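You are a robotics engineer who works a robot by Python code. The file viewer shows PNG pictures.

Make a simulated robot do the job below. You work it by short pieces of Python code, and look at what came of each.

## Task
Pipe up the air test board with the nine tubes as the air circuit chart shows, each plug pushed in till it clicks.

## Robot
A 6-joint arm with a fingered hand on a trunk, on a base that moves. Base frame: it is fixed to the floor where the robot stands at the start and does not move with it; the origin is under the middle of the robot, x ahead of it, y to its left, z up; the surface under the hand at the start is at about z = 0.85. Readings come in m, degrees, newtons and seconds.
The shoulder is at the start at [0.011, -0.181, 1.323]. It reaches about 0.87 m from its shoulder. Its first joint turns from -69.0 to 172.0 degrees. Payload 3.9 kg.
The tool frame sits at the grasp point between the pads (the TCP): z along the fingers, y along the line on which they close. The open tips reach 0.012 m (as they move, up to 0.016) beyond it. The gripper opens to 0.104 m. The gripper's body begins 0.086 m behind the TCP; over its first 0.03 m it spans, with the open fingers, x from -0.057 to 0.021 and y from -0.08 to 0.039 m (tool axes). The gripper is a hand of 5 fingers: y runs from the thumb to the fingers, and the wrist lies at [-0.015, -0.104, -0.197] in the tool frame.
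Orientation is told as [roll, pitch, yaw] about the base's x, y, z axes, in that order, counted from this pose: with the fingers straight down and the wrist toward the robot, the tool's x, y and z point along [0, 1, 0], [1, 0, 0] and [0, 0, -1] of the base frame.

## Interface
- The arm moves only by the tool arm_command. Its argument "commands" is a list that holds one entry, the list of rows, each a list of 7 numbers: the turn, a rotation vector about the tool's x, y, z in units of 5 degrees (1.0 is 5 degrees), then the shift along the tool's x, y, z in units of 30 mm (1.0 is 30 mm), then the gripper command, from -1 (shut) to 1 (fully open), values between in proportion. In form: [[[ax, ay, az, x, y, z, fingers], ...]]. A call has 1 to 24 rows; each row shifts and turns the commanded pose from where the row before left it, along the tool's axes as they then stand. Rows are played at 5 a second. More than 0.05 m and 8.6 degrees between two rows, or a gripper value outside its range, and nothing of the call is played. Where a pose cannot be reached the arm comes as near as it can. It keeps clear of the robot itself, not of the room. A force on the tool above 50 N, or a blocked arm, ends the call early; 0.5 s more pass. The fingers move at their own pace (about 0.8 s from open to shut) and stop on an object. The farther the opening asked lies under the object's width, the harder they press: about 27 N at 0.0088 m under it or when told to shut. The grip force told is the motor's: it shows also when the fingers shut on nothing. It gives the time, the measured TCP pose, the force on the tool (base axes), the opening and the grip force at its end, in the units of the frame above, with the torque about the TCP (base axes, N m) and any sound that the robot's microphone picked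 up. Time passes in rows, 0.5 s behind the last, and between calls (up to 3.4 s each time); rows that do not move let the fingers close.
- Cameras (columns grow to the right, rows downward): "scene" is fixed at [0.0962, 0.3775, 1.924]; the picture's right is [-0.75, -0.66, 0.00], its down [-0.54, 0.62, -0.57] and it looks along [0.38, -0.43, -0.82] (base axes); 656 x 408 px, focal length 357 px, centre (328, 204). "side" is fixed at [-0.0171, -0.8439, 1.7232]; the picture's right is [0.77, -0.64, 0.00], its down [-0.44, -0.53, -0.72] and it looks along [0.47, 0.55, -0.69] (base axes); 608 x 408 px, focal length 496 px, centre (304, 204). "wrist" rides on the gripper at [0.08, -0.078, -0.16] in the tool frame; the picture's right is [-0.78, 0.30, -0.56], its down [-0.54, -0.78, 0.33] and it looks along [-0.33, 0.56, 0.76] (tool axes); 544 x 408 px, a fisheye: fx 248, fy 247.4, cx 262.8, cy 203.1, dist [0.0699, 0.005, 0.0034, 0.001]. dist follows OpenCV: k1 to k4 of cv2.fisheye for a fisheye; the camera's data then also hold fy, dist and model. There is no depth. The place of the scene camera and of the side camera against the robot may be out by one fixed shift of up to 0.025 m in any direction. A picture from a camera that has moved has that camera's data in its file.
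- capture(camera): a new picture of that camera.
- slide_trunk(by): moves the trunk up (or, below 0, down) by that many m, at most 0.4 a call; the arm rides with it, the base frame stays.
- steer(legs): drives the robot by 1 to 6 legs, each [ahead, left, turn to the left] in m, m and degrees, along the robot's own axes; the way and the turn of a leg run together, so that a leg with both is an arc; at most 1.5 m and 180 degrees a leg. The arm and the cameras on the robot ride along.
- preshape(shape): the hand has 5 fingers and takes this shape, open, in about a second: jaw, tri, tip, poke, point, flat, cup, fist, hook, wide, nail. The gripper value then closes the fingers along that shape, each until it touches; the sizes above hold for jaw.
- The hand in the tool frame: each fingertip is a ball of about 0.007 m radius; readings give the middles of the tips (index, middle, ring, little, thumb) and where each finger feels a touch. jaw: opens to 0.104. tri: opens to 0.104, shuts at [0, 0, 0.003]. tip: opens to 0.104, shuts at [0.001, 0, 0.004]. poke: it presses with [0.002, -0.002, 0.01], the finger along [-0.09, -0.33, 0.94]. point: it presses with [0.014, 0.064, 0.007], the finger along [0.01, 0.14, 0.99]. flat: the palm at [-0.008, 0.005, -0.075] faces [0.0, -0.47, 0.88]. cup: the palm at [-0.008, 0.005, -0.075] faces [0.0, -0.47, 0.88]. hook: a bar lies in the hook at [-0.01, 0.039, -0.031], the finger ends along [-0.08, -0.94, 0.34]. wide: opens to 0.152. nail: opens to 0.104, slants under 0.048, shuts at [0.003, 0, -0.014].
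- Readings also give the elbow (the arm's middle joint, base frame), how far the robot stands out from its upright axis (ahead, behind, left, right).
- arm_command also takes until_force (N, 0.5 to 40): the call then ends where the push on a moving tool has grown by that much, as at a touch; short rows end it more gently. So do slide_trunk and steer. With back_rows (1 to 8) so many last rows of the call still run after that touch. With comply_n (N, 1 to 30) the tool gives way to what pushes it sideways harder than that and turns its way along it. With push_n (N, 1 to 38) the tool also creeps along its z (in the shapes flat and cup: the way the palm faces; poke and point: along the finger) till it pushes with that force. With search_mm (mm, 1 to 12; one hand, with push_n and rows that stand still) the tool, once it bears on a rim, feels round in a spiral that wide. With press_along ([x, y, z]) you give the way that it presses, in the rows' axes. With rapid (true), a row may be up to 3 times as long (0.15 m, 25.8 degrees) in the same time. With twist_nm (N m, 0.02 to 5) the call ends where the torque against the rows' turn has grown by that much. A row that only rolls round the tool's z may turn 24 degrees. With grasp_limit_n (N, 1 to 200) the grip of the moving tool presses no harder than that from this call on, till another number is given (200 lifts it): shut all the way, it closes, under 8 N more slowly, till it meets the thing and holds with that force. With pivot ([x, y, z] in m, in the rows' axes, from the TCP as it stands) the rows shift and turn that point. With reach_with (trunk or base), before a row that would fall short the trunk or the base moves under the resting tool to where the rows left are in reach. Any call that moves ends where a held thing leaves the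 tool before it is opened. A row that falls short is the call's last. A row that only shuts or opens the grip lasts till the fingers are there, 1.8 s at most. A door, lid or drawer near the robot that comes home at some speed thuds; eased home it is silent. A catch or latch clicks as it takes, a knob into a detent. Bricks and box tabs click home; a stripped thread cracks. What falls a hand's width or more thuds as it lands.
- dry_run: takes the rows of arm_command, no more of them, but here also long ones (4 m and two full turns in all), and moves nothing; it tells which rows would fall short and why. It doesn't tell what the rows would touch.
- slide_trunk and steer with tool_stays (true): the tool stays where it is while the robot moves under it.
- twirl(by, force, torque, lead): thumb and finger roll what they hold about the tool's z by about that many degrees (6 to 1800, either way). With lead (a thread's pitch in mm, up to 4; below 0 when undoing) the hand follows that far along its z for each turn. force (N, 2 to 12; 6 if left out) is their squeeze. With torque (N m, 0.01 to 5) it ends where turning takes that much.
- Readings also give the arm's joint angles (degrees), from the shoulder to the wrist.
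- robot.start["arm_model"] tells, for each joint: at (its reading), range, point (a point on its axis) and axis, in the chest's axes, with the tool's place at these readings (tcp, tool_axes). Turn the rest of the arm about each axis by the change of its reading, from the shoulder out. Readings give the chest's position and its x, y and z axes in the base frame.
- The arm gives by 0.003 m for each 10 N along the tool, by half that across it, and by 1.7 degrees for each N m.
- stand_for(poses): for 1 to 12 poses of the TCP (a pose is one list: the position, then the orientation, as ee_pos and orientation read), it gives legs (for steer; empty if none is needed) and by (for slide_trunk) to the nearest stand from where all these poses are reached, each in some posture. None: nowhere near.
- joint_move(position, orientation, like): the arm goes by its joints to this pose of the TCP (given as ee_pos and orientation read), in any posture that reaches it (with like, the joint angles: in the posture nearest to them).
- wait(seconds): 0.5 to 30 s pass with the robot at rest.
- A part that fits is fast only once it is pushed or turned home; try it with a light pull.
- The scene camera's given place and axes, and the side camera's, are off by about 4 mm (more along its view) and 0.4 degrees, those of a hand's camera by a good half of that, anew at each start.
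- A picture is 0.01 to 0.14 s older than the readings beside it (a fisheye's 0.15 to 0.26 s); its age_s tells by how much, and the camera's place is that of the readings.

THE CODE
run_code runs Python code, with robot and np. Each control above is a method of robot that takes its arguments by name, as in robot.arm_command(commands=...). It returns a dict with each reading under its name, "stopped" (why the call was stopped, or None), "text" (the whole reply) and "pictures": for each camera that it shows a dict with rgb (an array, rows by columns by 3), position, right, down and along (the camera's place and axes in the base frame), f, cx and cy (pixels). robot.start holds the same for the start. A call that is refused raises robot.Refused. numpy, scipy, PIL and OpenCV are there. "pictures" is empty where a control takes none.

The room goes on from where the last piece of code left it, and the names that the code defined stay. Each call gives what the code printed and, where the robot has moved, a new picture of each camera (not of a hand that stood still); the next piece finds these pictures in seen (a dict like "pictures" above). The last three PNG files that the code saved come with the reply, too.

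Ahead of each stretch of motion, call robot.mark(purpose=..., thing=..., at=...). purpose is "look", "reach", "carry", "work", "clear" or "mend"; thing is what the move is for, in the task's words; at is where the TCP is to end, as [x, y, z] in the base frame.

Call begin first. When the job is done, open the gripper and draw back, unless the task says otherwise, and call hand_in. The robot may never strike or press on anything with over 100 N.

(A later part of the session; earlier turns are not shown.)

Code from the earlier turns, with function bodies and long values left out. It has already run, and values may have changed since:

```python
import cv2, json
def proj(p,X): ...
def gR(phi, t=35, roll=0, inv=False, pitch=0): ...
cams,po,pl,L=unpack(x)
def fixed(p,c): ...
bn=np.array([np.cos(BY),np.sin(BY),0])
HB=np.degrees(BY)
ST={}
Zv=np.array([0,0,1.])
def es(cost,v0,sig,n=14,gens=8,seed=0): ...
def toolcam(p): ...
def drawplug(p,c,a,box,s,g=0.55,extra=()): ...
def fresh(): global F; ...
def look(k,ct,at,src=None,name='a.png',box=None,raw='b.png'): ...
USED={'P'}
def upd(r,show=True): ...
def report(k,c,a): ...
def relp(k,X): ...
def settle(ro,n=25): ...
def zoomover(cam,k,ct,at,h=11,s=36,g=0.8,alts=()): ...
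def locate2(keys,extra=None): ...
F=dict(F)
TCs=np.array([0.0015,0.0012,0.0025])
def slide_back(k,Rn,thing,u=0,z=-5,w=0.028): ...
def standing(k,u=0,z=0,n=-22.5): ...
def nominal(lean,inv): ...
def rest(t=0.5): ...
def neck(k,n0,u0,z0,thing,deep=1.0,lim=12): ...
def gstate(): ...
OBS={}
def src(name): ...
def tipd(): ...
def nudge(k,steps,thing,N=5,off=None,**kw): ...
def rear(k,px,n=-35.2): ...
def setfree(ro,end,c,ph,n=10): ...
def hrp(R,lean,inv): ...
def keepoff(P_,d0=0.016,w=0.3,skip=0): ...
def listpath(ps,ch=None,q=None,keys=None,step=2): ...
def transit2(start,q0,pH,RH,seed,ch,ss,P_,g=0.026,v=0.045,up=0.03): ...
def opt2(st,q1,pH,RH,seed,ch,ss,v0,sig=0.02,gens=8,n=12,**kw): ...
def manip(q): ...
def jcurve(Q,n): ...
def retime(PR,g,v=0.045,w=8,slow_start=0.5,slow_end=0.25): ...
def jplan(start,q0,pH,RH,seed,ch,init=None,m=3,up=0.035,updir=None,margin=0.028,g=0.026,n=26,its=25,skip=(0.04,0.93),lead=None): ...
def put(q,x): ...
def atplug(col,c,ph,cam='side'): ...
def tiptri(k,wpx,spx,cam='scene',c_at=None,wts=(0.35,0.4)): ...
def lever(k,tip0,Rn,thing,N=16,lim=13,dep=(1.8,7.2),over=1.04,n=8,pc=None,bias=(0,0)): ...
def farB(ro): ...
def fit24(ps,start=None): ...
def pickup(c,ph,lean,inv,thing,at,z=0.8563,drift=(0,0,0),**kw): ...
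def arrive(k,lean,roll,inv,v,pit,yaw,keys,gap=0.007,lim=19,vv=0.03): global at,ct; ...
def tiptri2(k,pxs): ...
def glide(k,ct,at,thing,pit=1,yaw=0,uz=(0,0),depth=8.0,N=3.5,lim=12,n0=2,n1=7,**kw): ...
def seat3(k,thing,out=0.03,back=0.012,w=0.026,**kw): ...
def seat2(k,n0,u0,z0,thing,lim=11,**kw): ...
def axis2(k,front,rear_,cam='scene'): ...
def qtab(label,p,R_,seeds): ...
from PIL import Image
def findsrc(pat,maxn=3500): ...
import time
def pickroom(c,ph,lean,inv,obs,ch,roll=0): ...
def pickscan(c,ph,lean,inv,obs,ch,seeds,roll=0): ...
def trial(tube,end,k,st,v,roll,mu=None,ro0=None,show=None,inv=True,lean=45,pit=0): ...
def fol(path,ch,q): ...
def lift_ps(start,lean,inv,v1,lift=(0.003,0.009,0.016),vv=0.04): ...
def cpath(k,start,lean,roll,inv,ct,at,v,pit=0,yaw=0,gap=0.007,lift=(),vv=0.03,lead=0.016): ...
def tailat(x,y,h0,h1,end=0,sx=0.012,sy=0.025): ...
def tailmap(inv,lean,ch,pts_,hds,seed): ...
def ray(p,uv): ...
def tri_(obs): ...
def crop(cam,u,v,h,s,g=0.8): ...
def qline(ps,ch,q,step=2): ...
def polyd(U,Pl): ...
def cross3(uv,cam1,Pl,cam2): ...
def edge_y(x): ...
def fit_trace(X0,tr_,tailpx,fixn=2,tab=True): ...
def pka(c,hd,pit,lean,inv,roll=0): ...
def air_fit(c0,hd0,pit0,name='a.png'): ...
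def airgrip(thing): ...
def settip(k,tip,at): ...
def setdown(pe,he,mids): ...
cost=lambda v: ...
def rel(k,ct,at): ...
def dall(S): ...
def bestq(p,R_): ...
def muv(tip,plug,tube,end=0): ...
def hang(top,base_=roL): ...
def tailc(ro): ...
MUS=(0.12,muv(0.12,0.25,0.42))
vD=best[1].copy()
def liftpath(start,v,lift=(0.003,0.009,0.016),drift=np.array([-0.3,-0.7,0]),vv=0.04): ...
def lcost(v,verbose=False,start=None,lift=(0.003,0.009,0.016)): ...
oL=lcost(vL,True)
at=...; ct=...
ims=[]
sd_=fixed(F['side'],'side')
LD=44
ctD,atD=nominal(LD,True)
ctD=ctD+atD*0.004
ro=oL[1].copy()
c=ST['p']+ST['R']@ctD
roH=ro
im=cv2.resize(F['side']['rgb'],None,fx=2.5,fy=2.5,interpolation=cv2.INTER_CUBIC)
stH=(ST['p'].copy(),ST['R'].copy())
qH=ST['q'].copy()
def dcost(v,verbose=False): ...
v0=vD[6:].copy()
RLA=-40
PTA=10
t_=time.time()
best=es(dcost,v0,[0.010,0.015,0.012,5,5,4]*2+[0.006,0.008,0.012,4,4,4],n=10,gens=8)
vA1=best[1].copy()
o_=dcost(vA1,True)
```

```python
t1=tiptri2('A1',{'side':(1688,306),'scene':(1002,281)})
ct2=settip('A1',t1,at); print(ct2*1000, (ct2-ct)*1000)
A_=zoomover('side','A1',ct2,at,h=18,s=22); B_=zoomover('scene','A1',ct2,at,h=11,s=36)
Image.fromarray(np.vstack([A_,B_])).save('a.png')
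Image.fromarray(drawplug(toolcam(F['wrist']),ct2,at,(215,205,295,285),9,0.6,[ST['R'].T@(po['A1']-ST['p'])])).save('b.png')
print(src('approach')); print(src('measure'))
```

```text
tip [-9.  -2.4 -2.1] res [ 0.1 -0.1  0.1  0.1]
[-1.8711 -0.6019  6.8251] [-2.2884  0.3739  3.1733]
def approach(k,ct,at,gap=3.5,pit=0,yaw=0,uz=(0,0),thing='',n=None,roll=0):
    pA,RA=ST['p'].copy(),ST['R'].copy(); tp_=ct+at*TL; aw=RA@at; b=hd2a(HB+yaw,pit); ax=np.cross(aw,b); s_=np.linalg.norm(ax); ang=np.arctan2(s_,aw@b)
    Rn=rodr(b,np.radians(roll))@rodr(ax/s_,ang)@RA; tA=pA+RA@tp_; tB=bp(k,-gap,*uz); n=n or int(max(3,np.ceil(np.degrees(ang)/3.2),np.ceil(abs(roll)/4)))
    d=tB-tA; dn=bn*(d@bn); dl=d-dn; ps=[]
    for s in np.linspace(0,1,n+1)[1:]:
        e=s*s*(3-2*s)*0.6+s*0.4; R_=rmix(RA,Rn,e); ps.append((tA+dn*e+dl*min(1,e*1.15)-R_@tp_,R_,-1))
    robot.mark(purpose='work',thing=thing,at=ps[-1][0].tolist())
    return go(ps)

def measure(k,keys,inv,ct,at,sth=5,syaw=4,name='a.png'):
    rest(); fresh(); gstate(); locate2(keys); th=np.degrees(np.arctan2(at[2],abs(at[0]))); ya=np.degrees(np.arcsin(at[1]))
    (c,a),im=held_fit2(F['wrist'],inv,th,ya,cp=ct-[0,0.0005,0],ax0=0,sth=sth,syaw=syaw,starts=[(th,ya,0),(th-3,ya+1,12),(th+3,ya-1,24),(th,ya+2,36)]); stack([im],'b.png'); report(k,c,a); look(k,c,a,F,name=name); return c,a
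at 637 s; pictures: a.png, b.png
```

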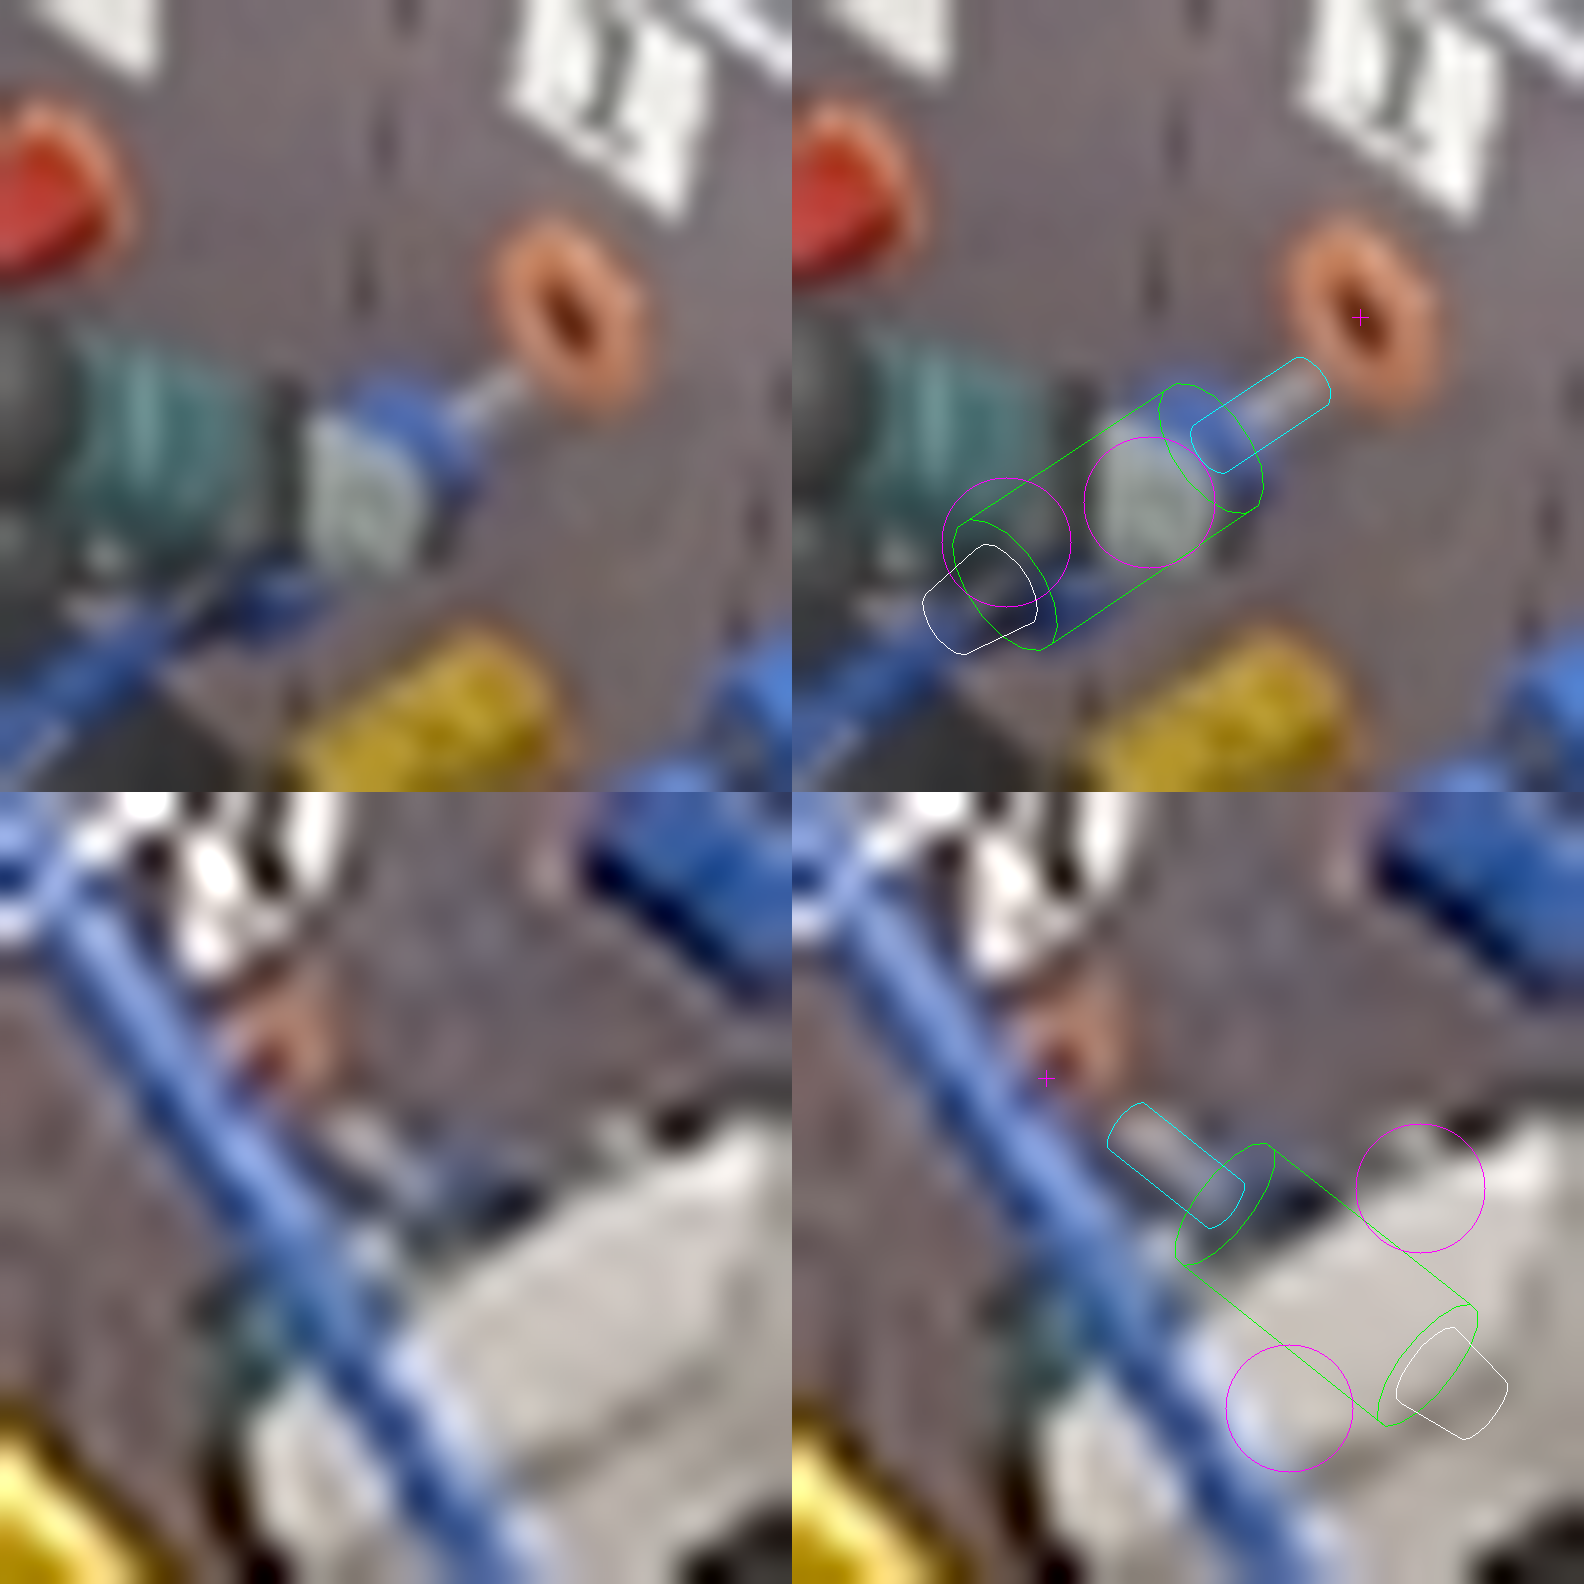

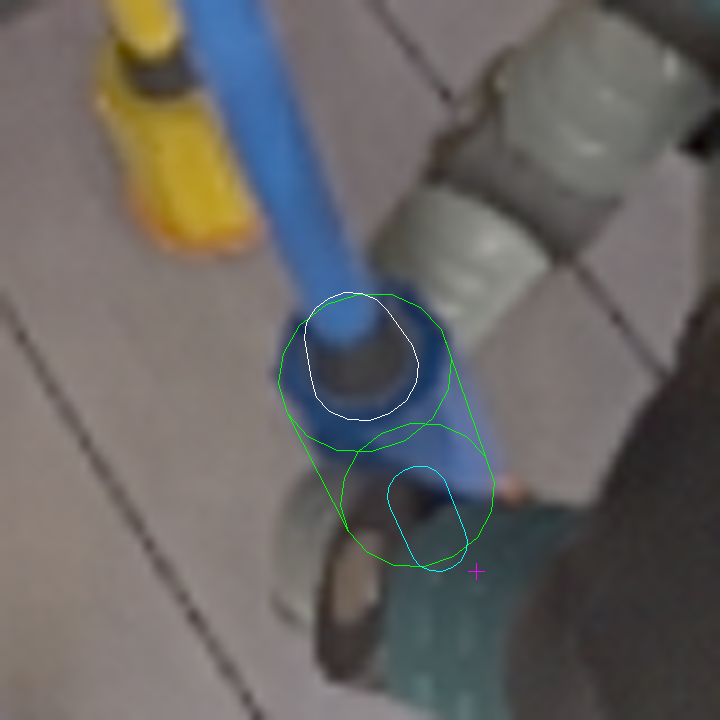

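```python
ct=settip('A1',(-9.2,-2.2,-2.3),at)
r=glide('A1',ct,at,'blue tube plug',pit=2,yaw=0,uz=(0,0),depth=8,N=4,lim=14,n0=3)
gstate(); rest(); fresh(); gstate(); print(ST['r']['wrist_force']); locate2(['A4','B4','RO']); report('A1',ct,at)
A_=zoomover('side','A1',ct,at,h=18,s=22); B_=zoomover('scene','A1',ct,at,h=11,s=36)
Image.fromarray(np.vstack([A_,B_])).save('a.png')
```

```text
rows 10 ikerr 0.0000 limit margin 17 maxdq 2 board 0.019 table 0.080 min j4 88 min|j6| 87 end [42, -5, 88, -3, -88, -113]
t 639.2 p [0.6507, -0.3543, 0.9838] o [-51.7, 40.0, 80.4] F [-2.5, -1.3, -0.5] w 0.0123 11.5 q [41, -6, 89, -4, -88, -114] | touch: [[0.0013, 0.006, 0.0027], -, -, -, [-0.0006, -0.0078, 0.0036]] / joints allow a turn about the tool's z of: [80.0, -90.0] / stops so far: 1, the hardest at 84 N / stopped in row 10: the force on the tool changed by as much as was asked; the commanded pose now lies on the row's line, as far along as the tool got
   off goal mm [-5.2  1.3 -2. ] deg [-0.2 -0.4 -0.1]
t 639.2 w 12.3 g 11.5 tips 24.6 [ 1.2 10.4  3.2] [ -1.3 -14.2   1.9] [[0.0013, 0.006, 0.0027], -, -, -, [-0.0006, -0.0078, 0.0036]]
t 639.7 w 12.2 g 11.3 tips 23.7 [ 2.5 10.3  4.5] [ -2.5 -13.4   2.3] [[0.0012, 0.0058, 0.0032], -, -, -, [-0.0012, -0.0087, 0.0034]]
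[-2.0, -0.4, -0.4]
hand [ 0.652  -0.3535  0.9846] shift [0.8 0.6 0.7] ['A4']
tip (n,u,z) mm [ 4.   1.9 -0.8] pitch 2.5 yaw 0.1
at 640 s; pictures: scene, wrist, side, a.png
```

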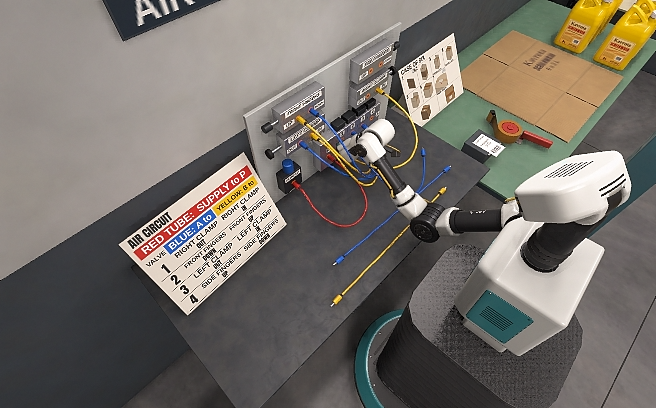

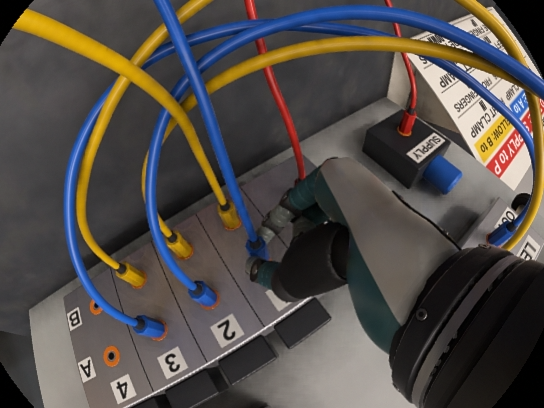

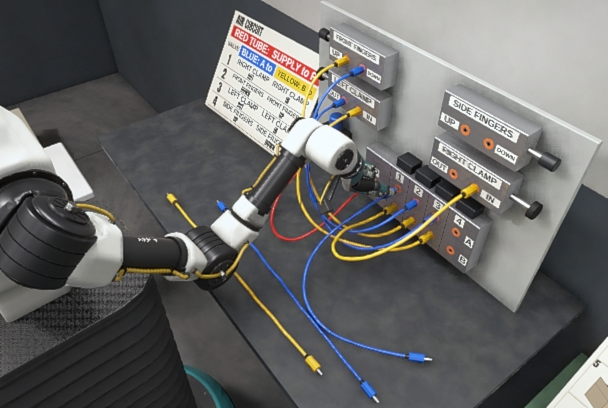

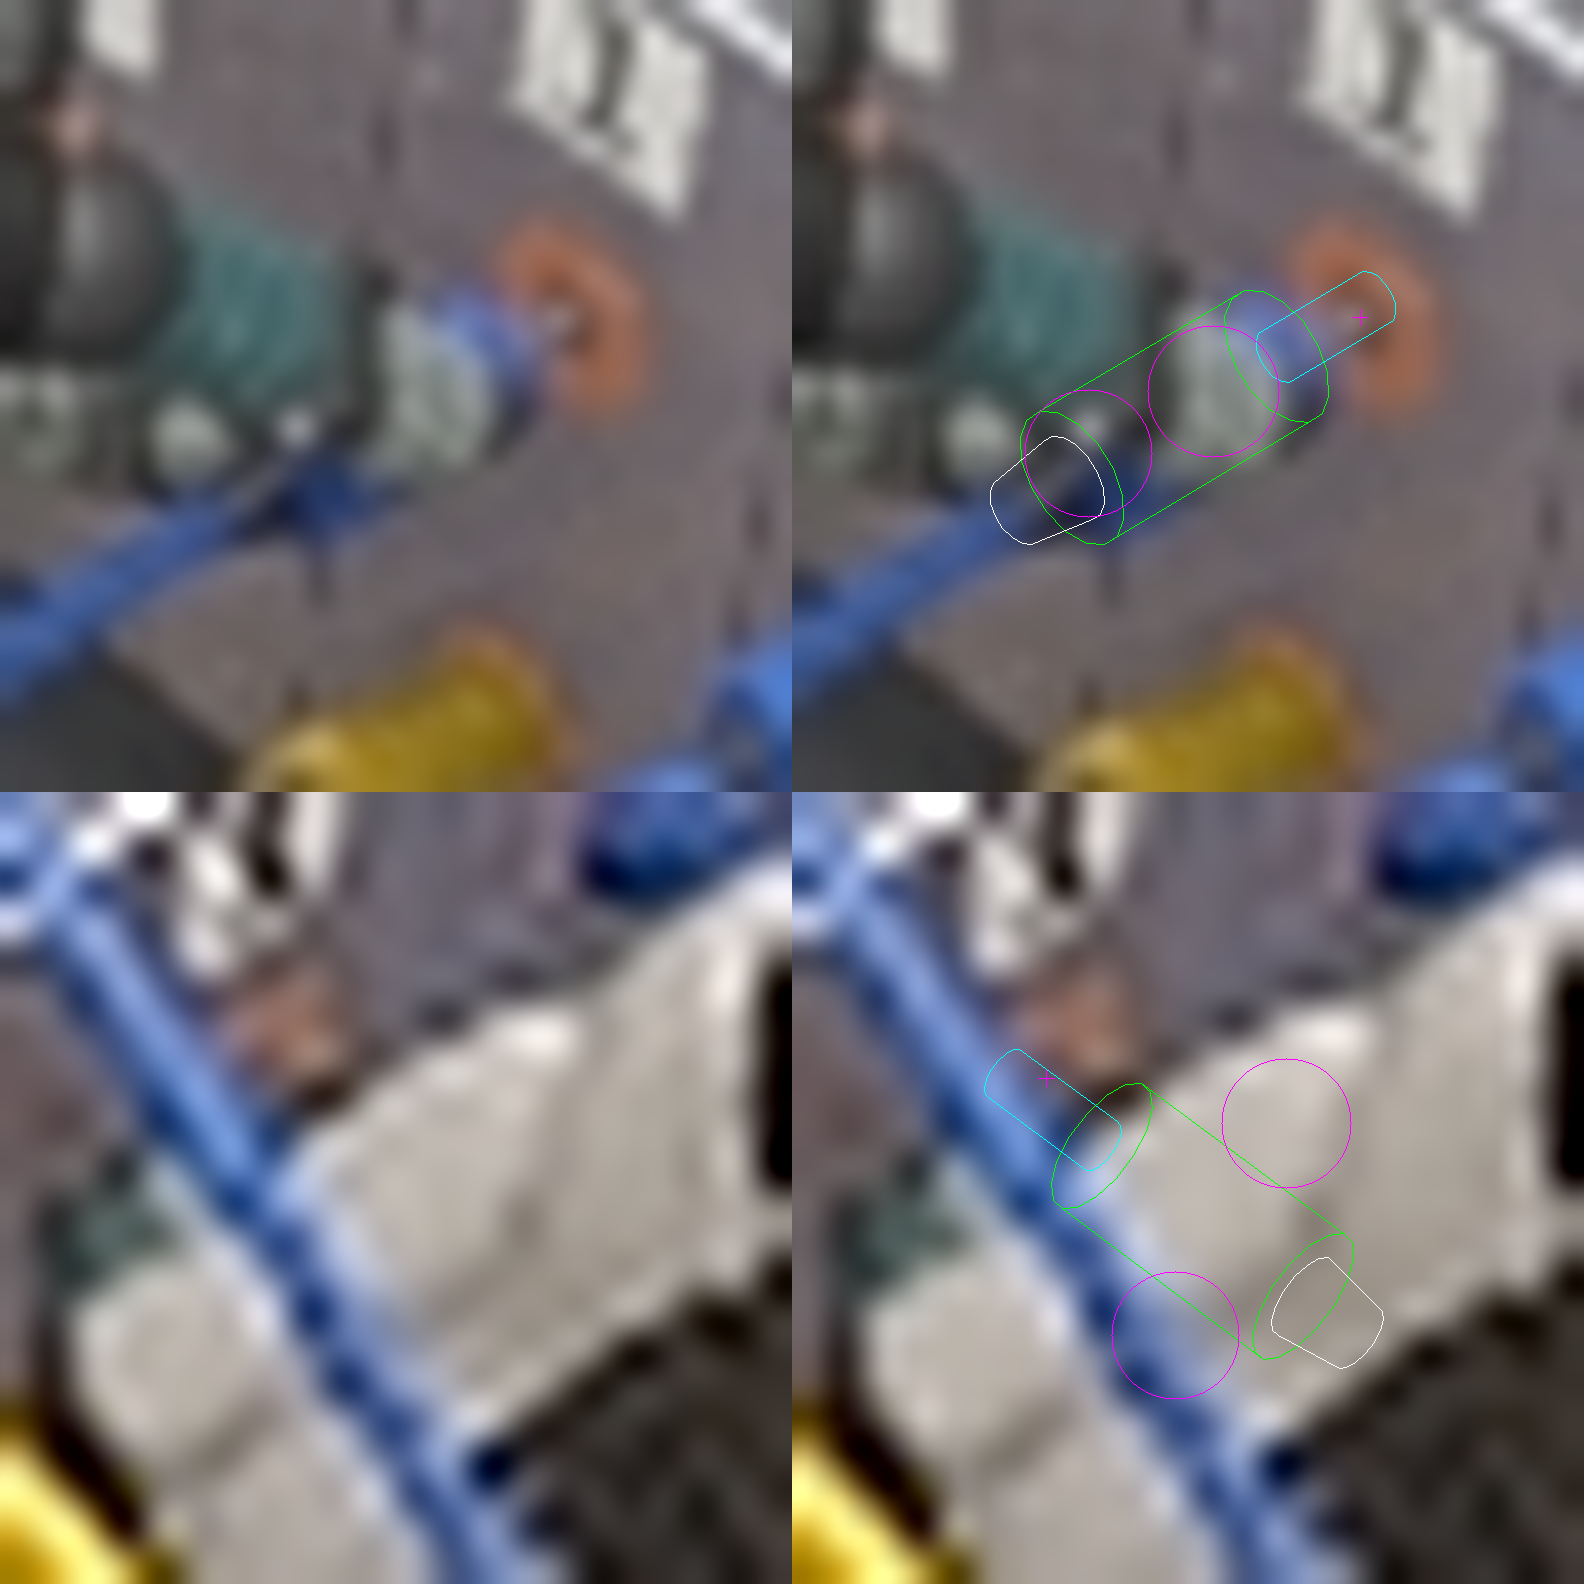

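```python
r=nudge('A1',[(0.8,-0.5,0.2),(1.7,-1.0,0.4),(2.6,-1.3,0.5),(3.3,-1.3,0.5)],'blue plug into valve 1 A',N=6,grasp_limit_n=12)
rest(); fresh(); gstate(); Fw=np.array(ST['r']['wrist_force']); print(Fw); locate2(['A4','B4','RO']); report('A1',ct,at); d=rel('A1',ct,at)
A_=zoomover('side','A1',ct,at,h=18,s=22); Image.fromarray(A_).save('b.png')
if d[0]>4.8 and -Fw@bn>1.5:
    r=slide_back('A1',gR(HB,43,-38,True),'blue plug in valve 1 A: fingers behind its shoulder',u=0.8,z=-2.0,w=0.026)
    if r:
        rest(); fresh(); locate2(['A4','B4','RO']); gstate(); print('pinch',relp('A1',ST['p']+ST['R']@TCs),ST['r']['wrist_force']); look('A1',*standing('A1',0.5,-1.5),F)
```

```text
t 640.7 p [0.6531, -0.3547, 0.9833] o [-51.6, 40.1, 80.6] F [-7.5, 0.7, -0.6] w 0.0124 11.6 q [41, -6, 88, -4, -88, -114] | touch: [[0.0027, 0.0067, 0.003], -, -, -, [-0.0015, -0.0088, 0.0033]] / joints allow a turn about the tool's z of: [80.0, -90.0] / stops so far: 1, the hardest at 84 N
   off goal mm [-2.1  0.3 -1.8] deg [-0.1  0.2 -0.1]
moved [ 1.2 -1.1 -1.3]
t 641.2 w 12.4 g 12.1 tips 23.8 [2.2 9.6 3.1] [ -0.9 -14.2   2.7] [[0.001, 0.0058, 0.003], -, -, -, [-0.0007, -0.0091, 0.0032]]
[-6.4  0.8  0.6]
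hand [ 0.6539 -0.3545  0.9849] shift [ 0.3 -0.   1.5] ['A4']
tip (n,u,z) mm [ 5.9  0.9 -0.6] pitch 2.4 yaw -0.0
rows 5 ikerr 0.0000 limit margin 17 maxdq 4 board 0.018 table 0.095 min j4 87 min|j6| 87 end [43, -4, 89, 1, -97, -112]
t 643.9 p [0.6323, -0.356, 0.9835] o [-43.1, 38.1, 86.6] F [-0.1, 0.8, -1.2] w 0.0288 0.0 q [43, -4, 90, 0, -97, -112] | joints allow a turn about the tool's z of: [90.0, -80.0] / stops so far: 1, the hardest at 84 N
   off goal mm [-2.5 -0.7 -2.2] deg [-0.1 -0.1  0.3]
hand [ 0.6341 -0.3566  0.9856] shift [0.7 0.1 1.5] ['A4', 'B4']
t 644.4 w 28.8 g 0.0 tips 41.0 [ 0.2 19.5  3.9] [  0.3 -21.5   2.4] None
pinch [-46.6  -0.6  -2.1] [0.1, 0.3, 0.4]
at 644 s; pictures: scene, wrist, side, b.png, a.png
```

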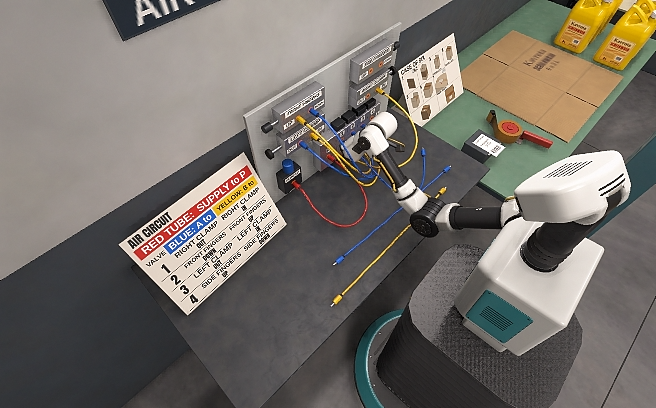

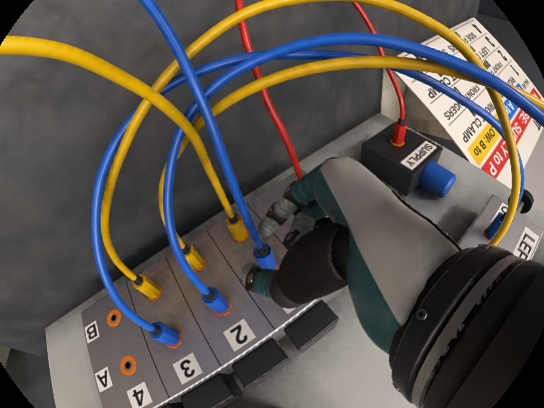

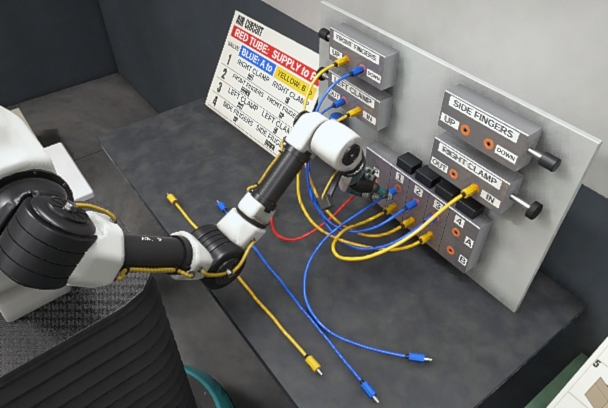

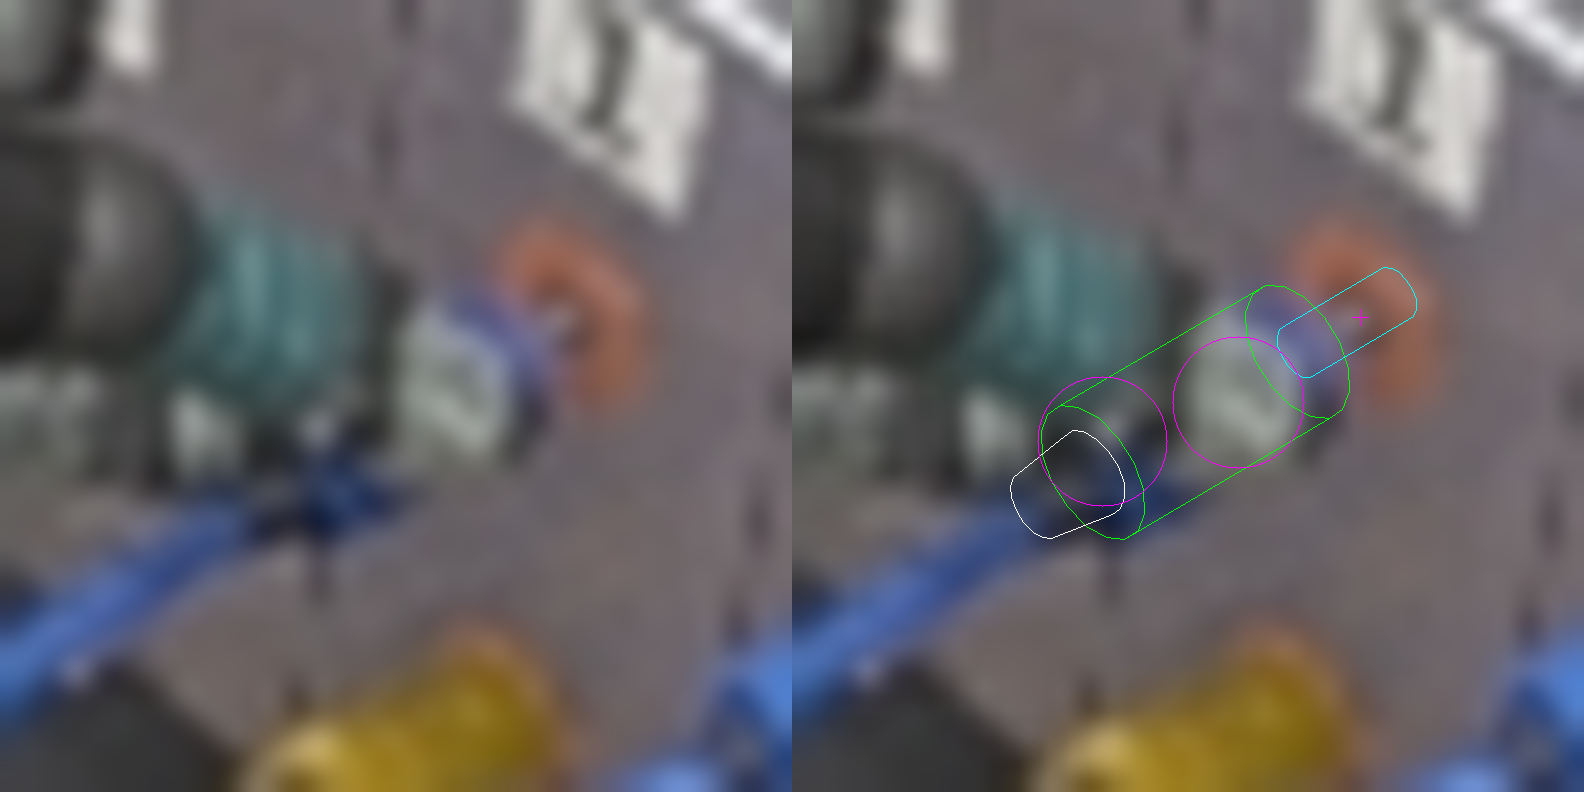

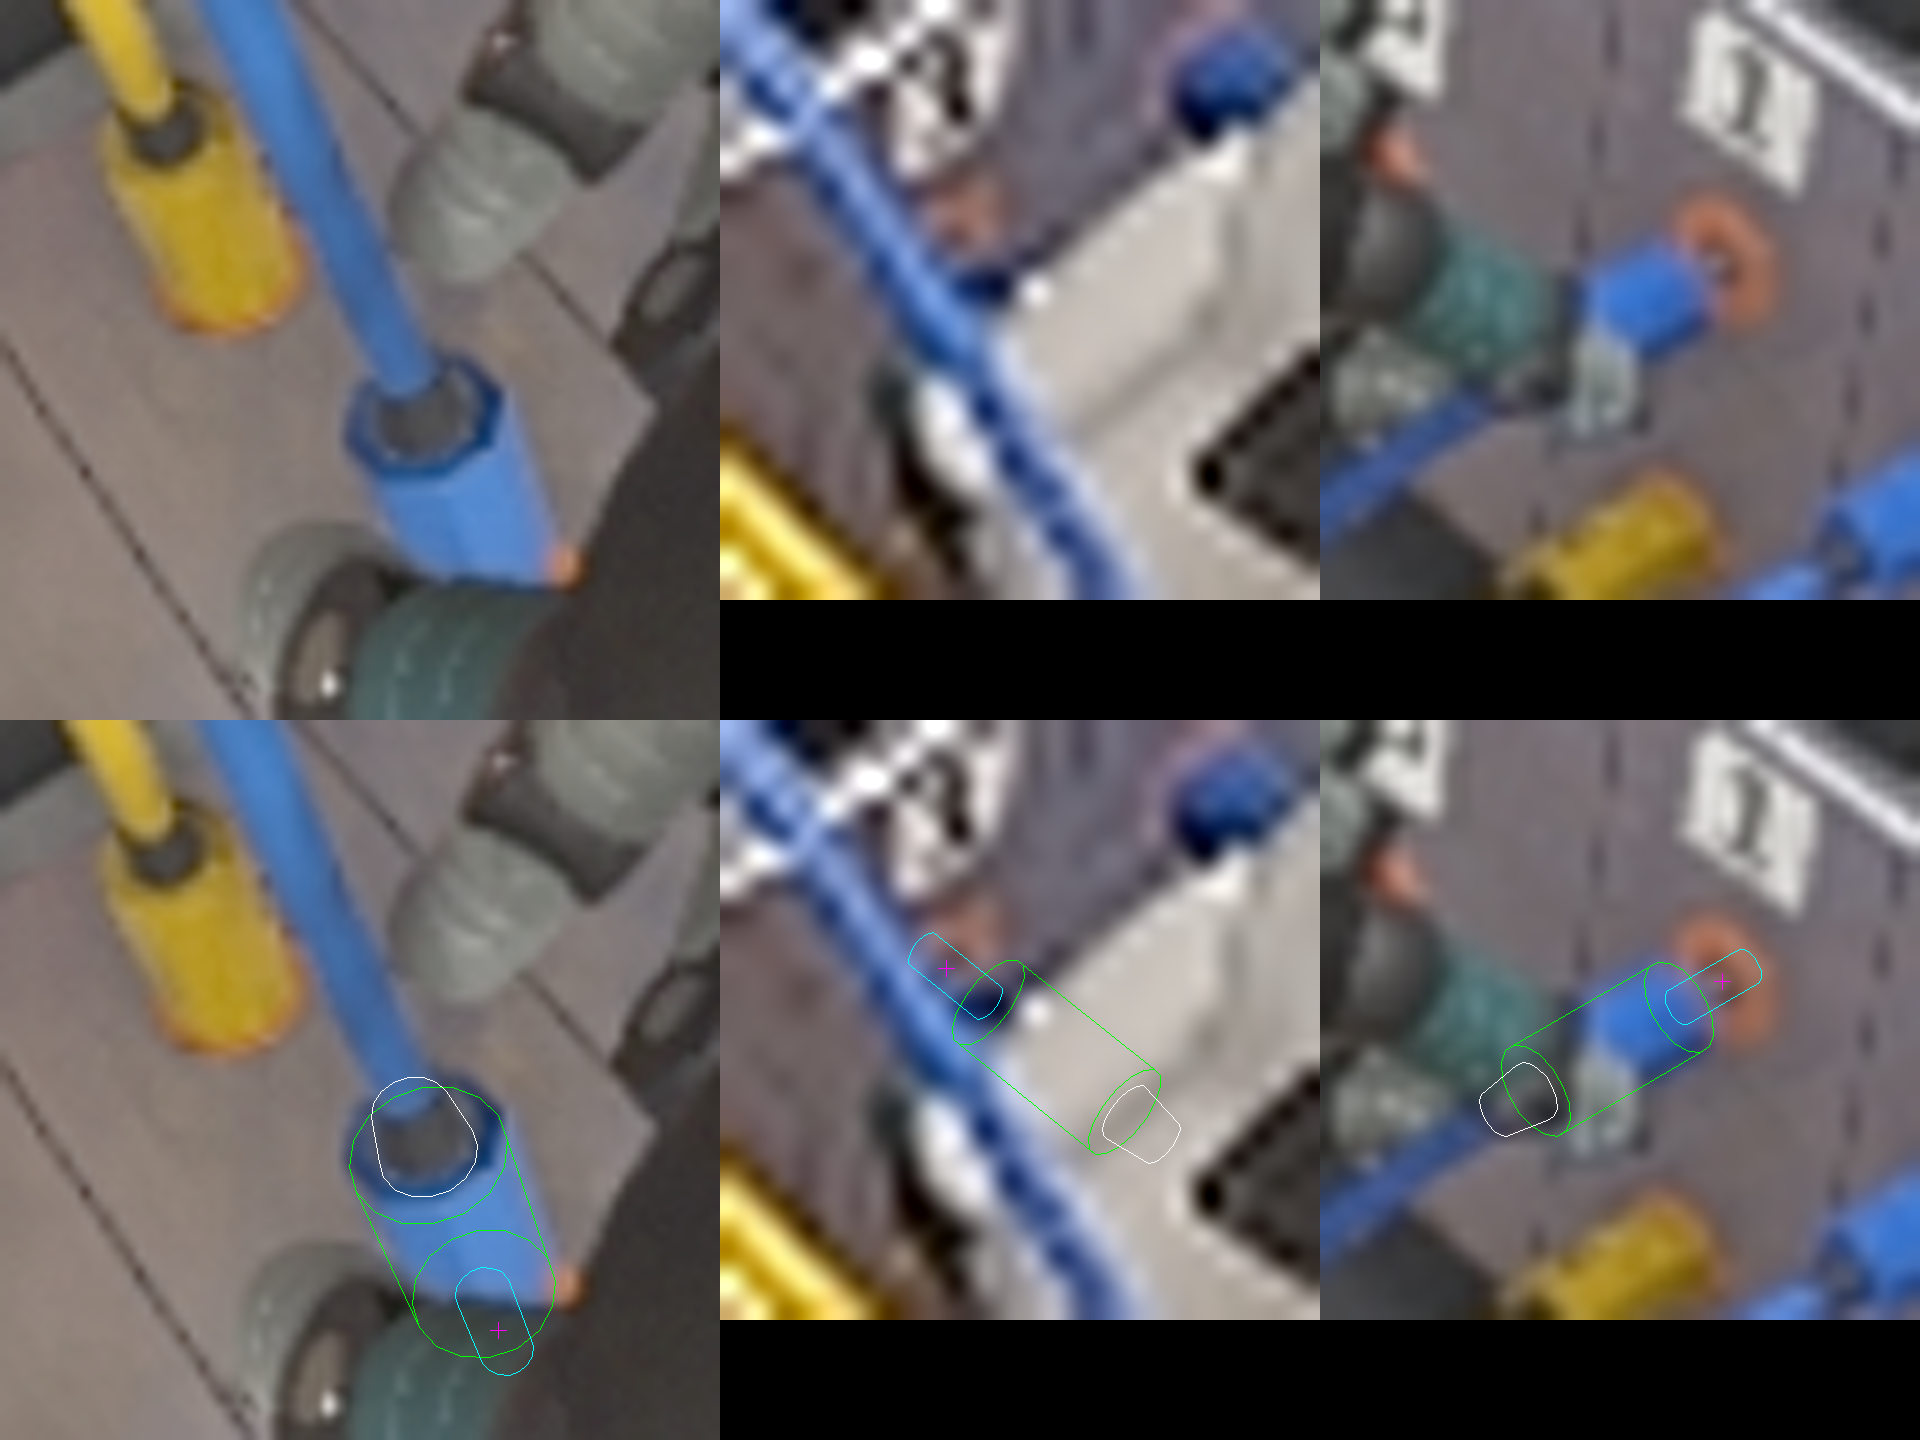

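```python
def seat2(k,n0,u0,z0,thing,lim=11,**kw):
    r=neck(k,n0,u0,z0,thing+' home',lim=lim)
    if not r or r['stopped']: return False
    if tipd()>=21 and r['finger_force']<2:
        pN,RN=ST['p'].copy(),ST['R'].copy(); r=upd(robot.arm_command(commands=[[[0,0,0,0,0,0,-1]]],grasp_limit_n=lim),False); gstate(); ST['p'],ST['R']=pN,RN
    if not (13.5<tipd()<23 and r['grip_width']<0.0095): print('odd pinch'); return False
    return seat3(k,thing,**kw)
u0,z0=rear('A1',(426,418))
ok=seat2('A1',-35.0,u0,z0,'blue plug in valve 1 A'); print(ok,USED)
if ok:
    rest(); fresh(); locate2(['A4','B4','RO']); look('A1',*standing('A1',0,0,-14.2),F)
```

```text
rear u,z [ 1.8 -4.6]
rows 3 ikerr 0.0000 limit margin 19 maxdq 1 board 0.033 table 0.097 min j4 89 min|j6| 96 end [43, -4, 89, 1, -96, -112]
t 645.5 p [0.6364, -0.3565, 0.9816] o [-43.1, 38.1, 86.6] F [0.3, 0.5, 0.3] w 0.0133 0.0 q [43, -5, 89, 0, -96, -112] | joints allow a turn about the tool's z of: [90.0, -80.0] / stops so far: 1, the hardest at 84 N
   off goal mm [-1.1 -1.8  0.3] deg [0.  0.1 0. ]
tips [-0.0001, 0.012, 0.0041] [0.0002, -0.0148, 0.0032] pinch [-41.4  -0.4  -4.7] touch None
t 646.3 w 10.6 g 5.6 tips 20.8 [0.5 7.5 3.6] [  1.1 -13.3   0.9] [[-0.0011, 0.0015, 0.0014], -, -, -, [-0.0027, -0.0099, 0.0054]]
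odd pinch
False {'FU', 'P', 'B3', 'LI', 'A3', 'LO', 'S', 'RI', 'FD', 'B1', 'B2', 'A2'}
at 646 s; pictures: scene, wrist, side
```

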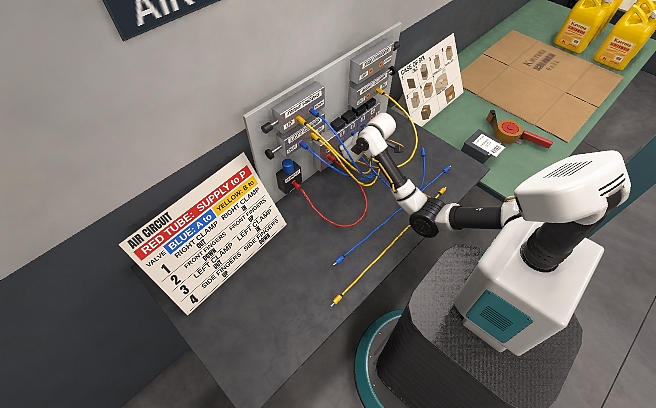

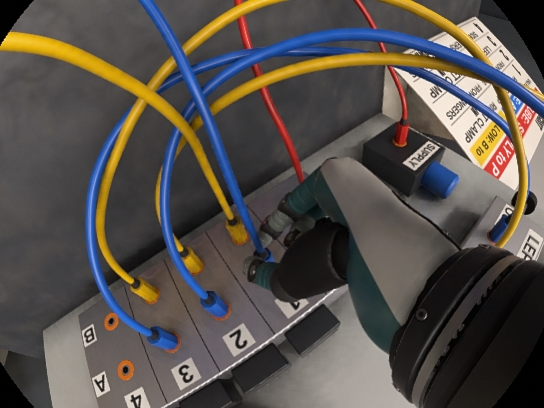

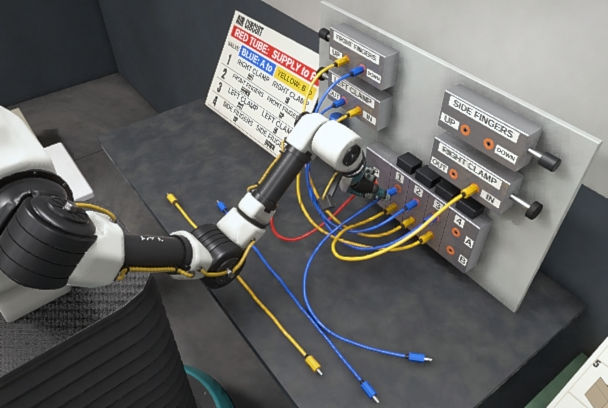

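```python
pN,RN=ST['p'].copy(),ST['R'].copy(); fresh()
look('A1',*standing('A1',1.1,-2.9),F)
print(relp('A1',ST['p']+ST['R']@np.array(ST['r']['fingertips'][0])),relp('A1',ST['p']+ST['R']@np.array(ST['r']['fingertips'][4])),TCs)
```

```text
[-41.8   6.4 -10.4] [-44.1  -9.    3.6] [0.0015 0.0012 0.0025]
at 646 s; pictures: a.png
```

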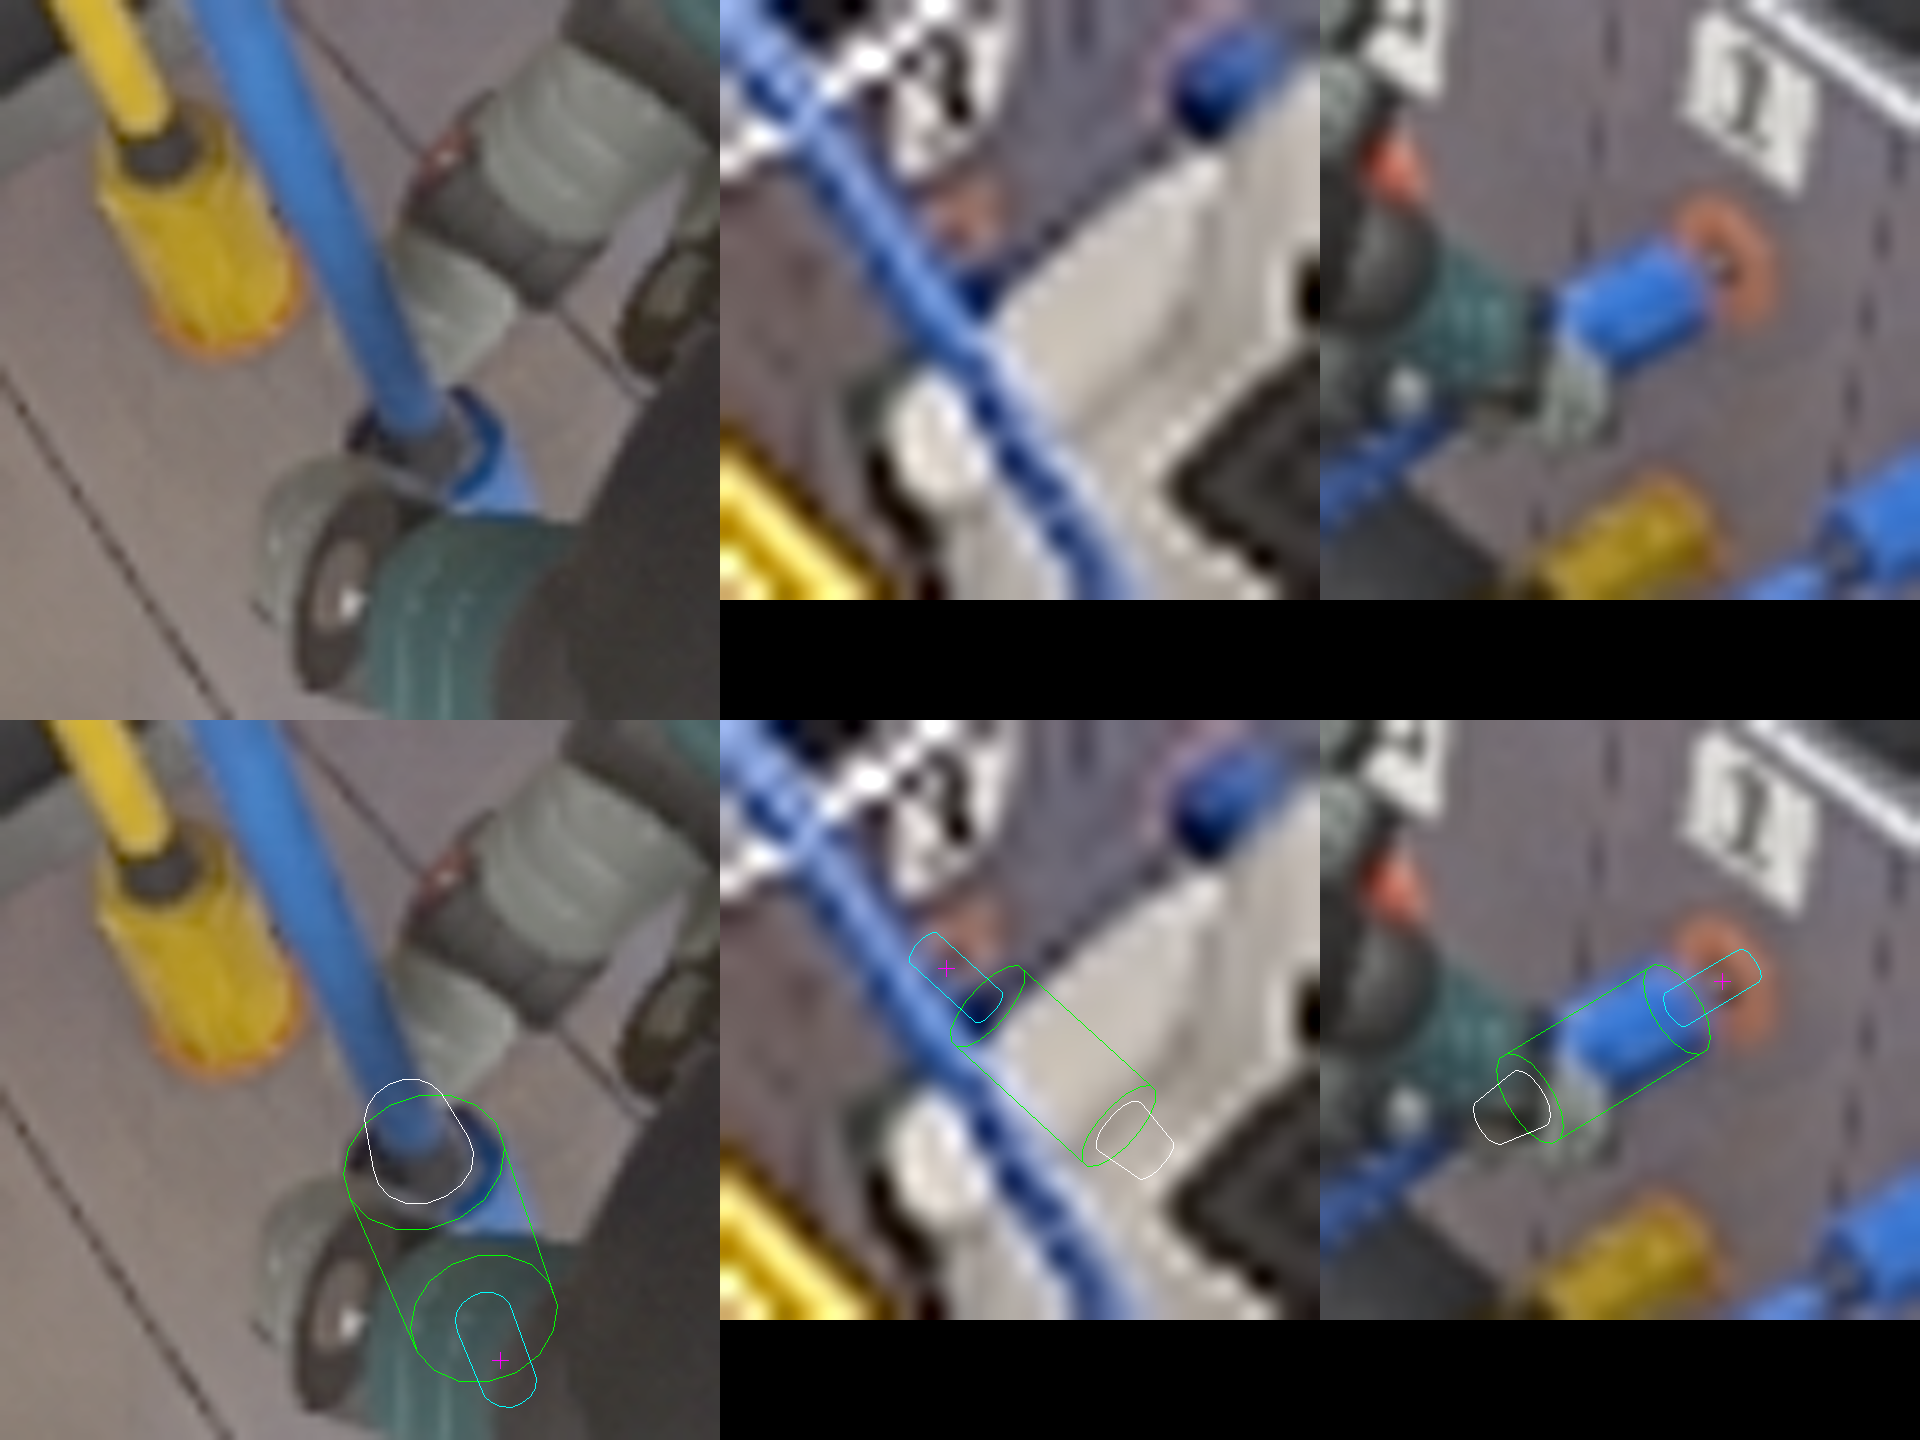

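```python
ok=seat3('A1','blue plug in valve 1 A'); print(ok,USED)
rest() if ok else None
fresh()
if ok: locate2(['A4','B4','RO'])
look('A1',*standing('A1',0,0,-14.2),F)
```

```text
rows 8 ikerr 0.0000 limit margin 19 maxdq 1 board 0.017 table 0.099 min j4 85 min|j6| 94 end [46, -4, 85, 1, -94, -112]
t 648.2 p [0.6464, -0.3549, 0.9834] o [-42.5, 38.0, 86.7] F [-12.8, -0.3, -0.3] w 0.0036 10.9 q [45, -4, 85, 0, -95, -112] | touch: [[-0.0008, 0.002, 0.0042], -, -, -, [-0.0014, -0.0084, 0.0041]] / joints allow a turn about the tool's z of: [90.0, -80.0] / heard: snap / stops so far: 1, the hardest at 84 N
   off goal mm [-7.4  0.7 -1.7] deg [ 0.1  0.5 -0.3]
[0.0026, 0.0041, 0.0036] [0.0018, -0.0114, 0.0033] pinch [-34.3  -2.6  -2.3]
t 649.4 p [0.6449, -0.3555, 0.9835] o [-43.1, 38.2, 86.4] F [3.7, -2.4, -1.3] w 0.0032 10.6 q [44, -5, 87, 0, -96, -112] | touch: [[-0.0011, 0.001, 0.0024], -, -, -, [-0.0008, -0.007, 0.0027]] / joints allow a turn about the tool's z of: [100.0, -80.0] / stops so far: 1, the hardest at 84 N
   off goal mm [ 9.  -0.9  0.2] deg [-0.2 -0.5  0.1]
pull N 3.8 [-35.2  -2.6  -2. ]
t 650.6 p [0.6322, -0.3357, 1.007] o [-43.1, 38.2, 86.5] F [0.2, -0.4, -0.2] w 0.0292 0.1 q [45, -8, 91, -3, -100, -112] | joints allow a turn about the tool's z of: [70.0, -80.0] / stops so far: 1, the hardest at 84 N
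   off goal mm [-1.9  0.5 -0.1] deg [0.  0.  0.1]
True {'FU', 'P', 'B3', 'LI', 'A3', 'LO', 'S', 'RI', 'FD', 'B1', 'A1', 'B2', 'A2'}
hand [ 0.6327 -0.3361  1.007 ] shift [0.5 0.7 0.3] ['A4', 'B4']
at 651 s; pictures: scene, wrist, side, a.png
```

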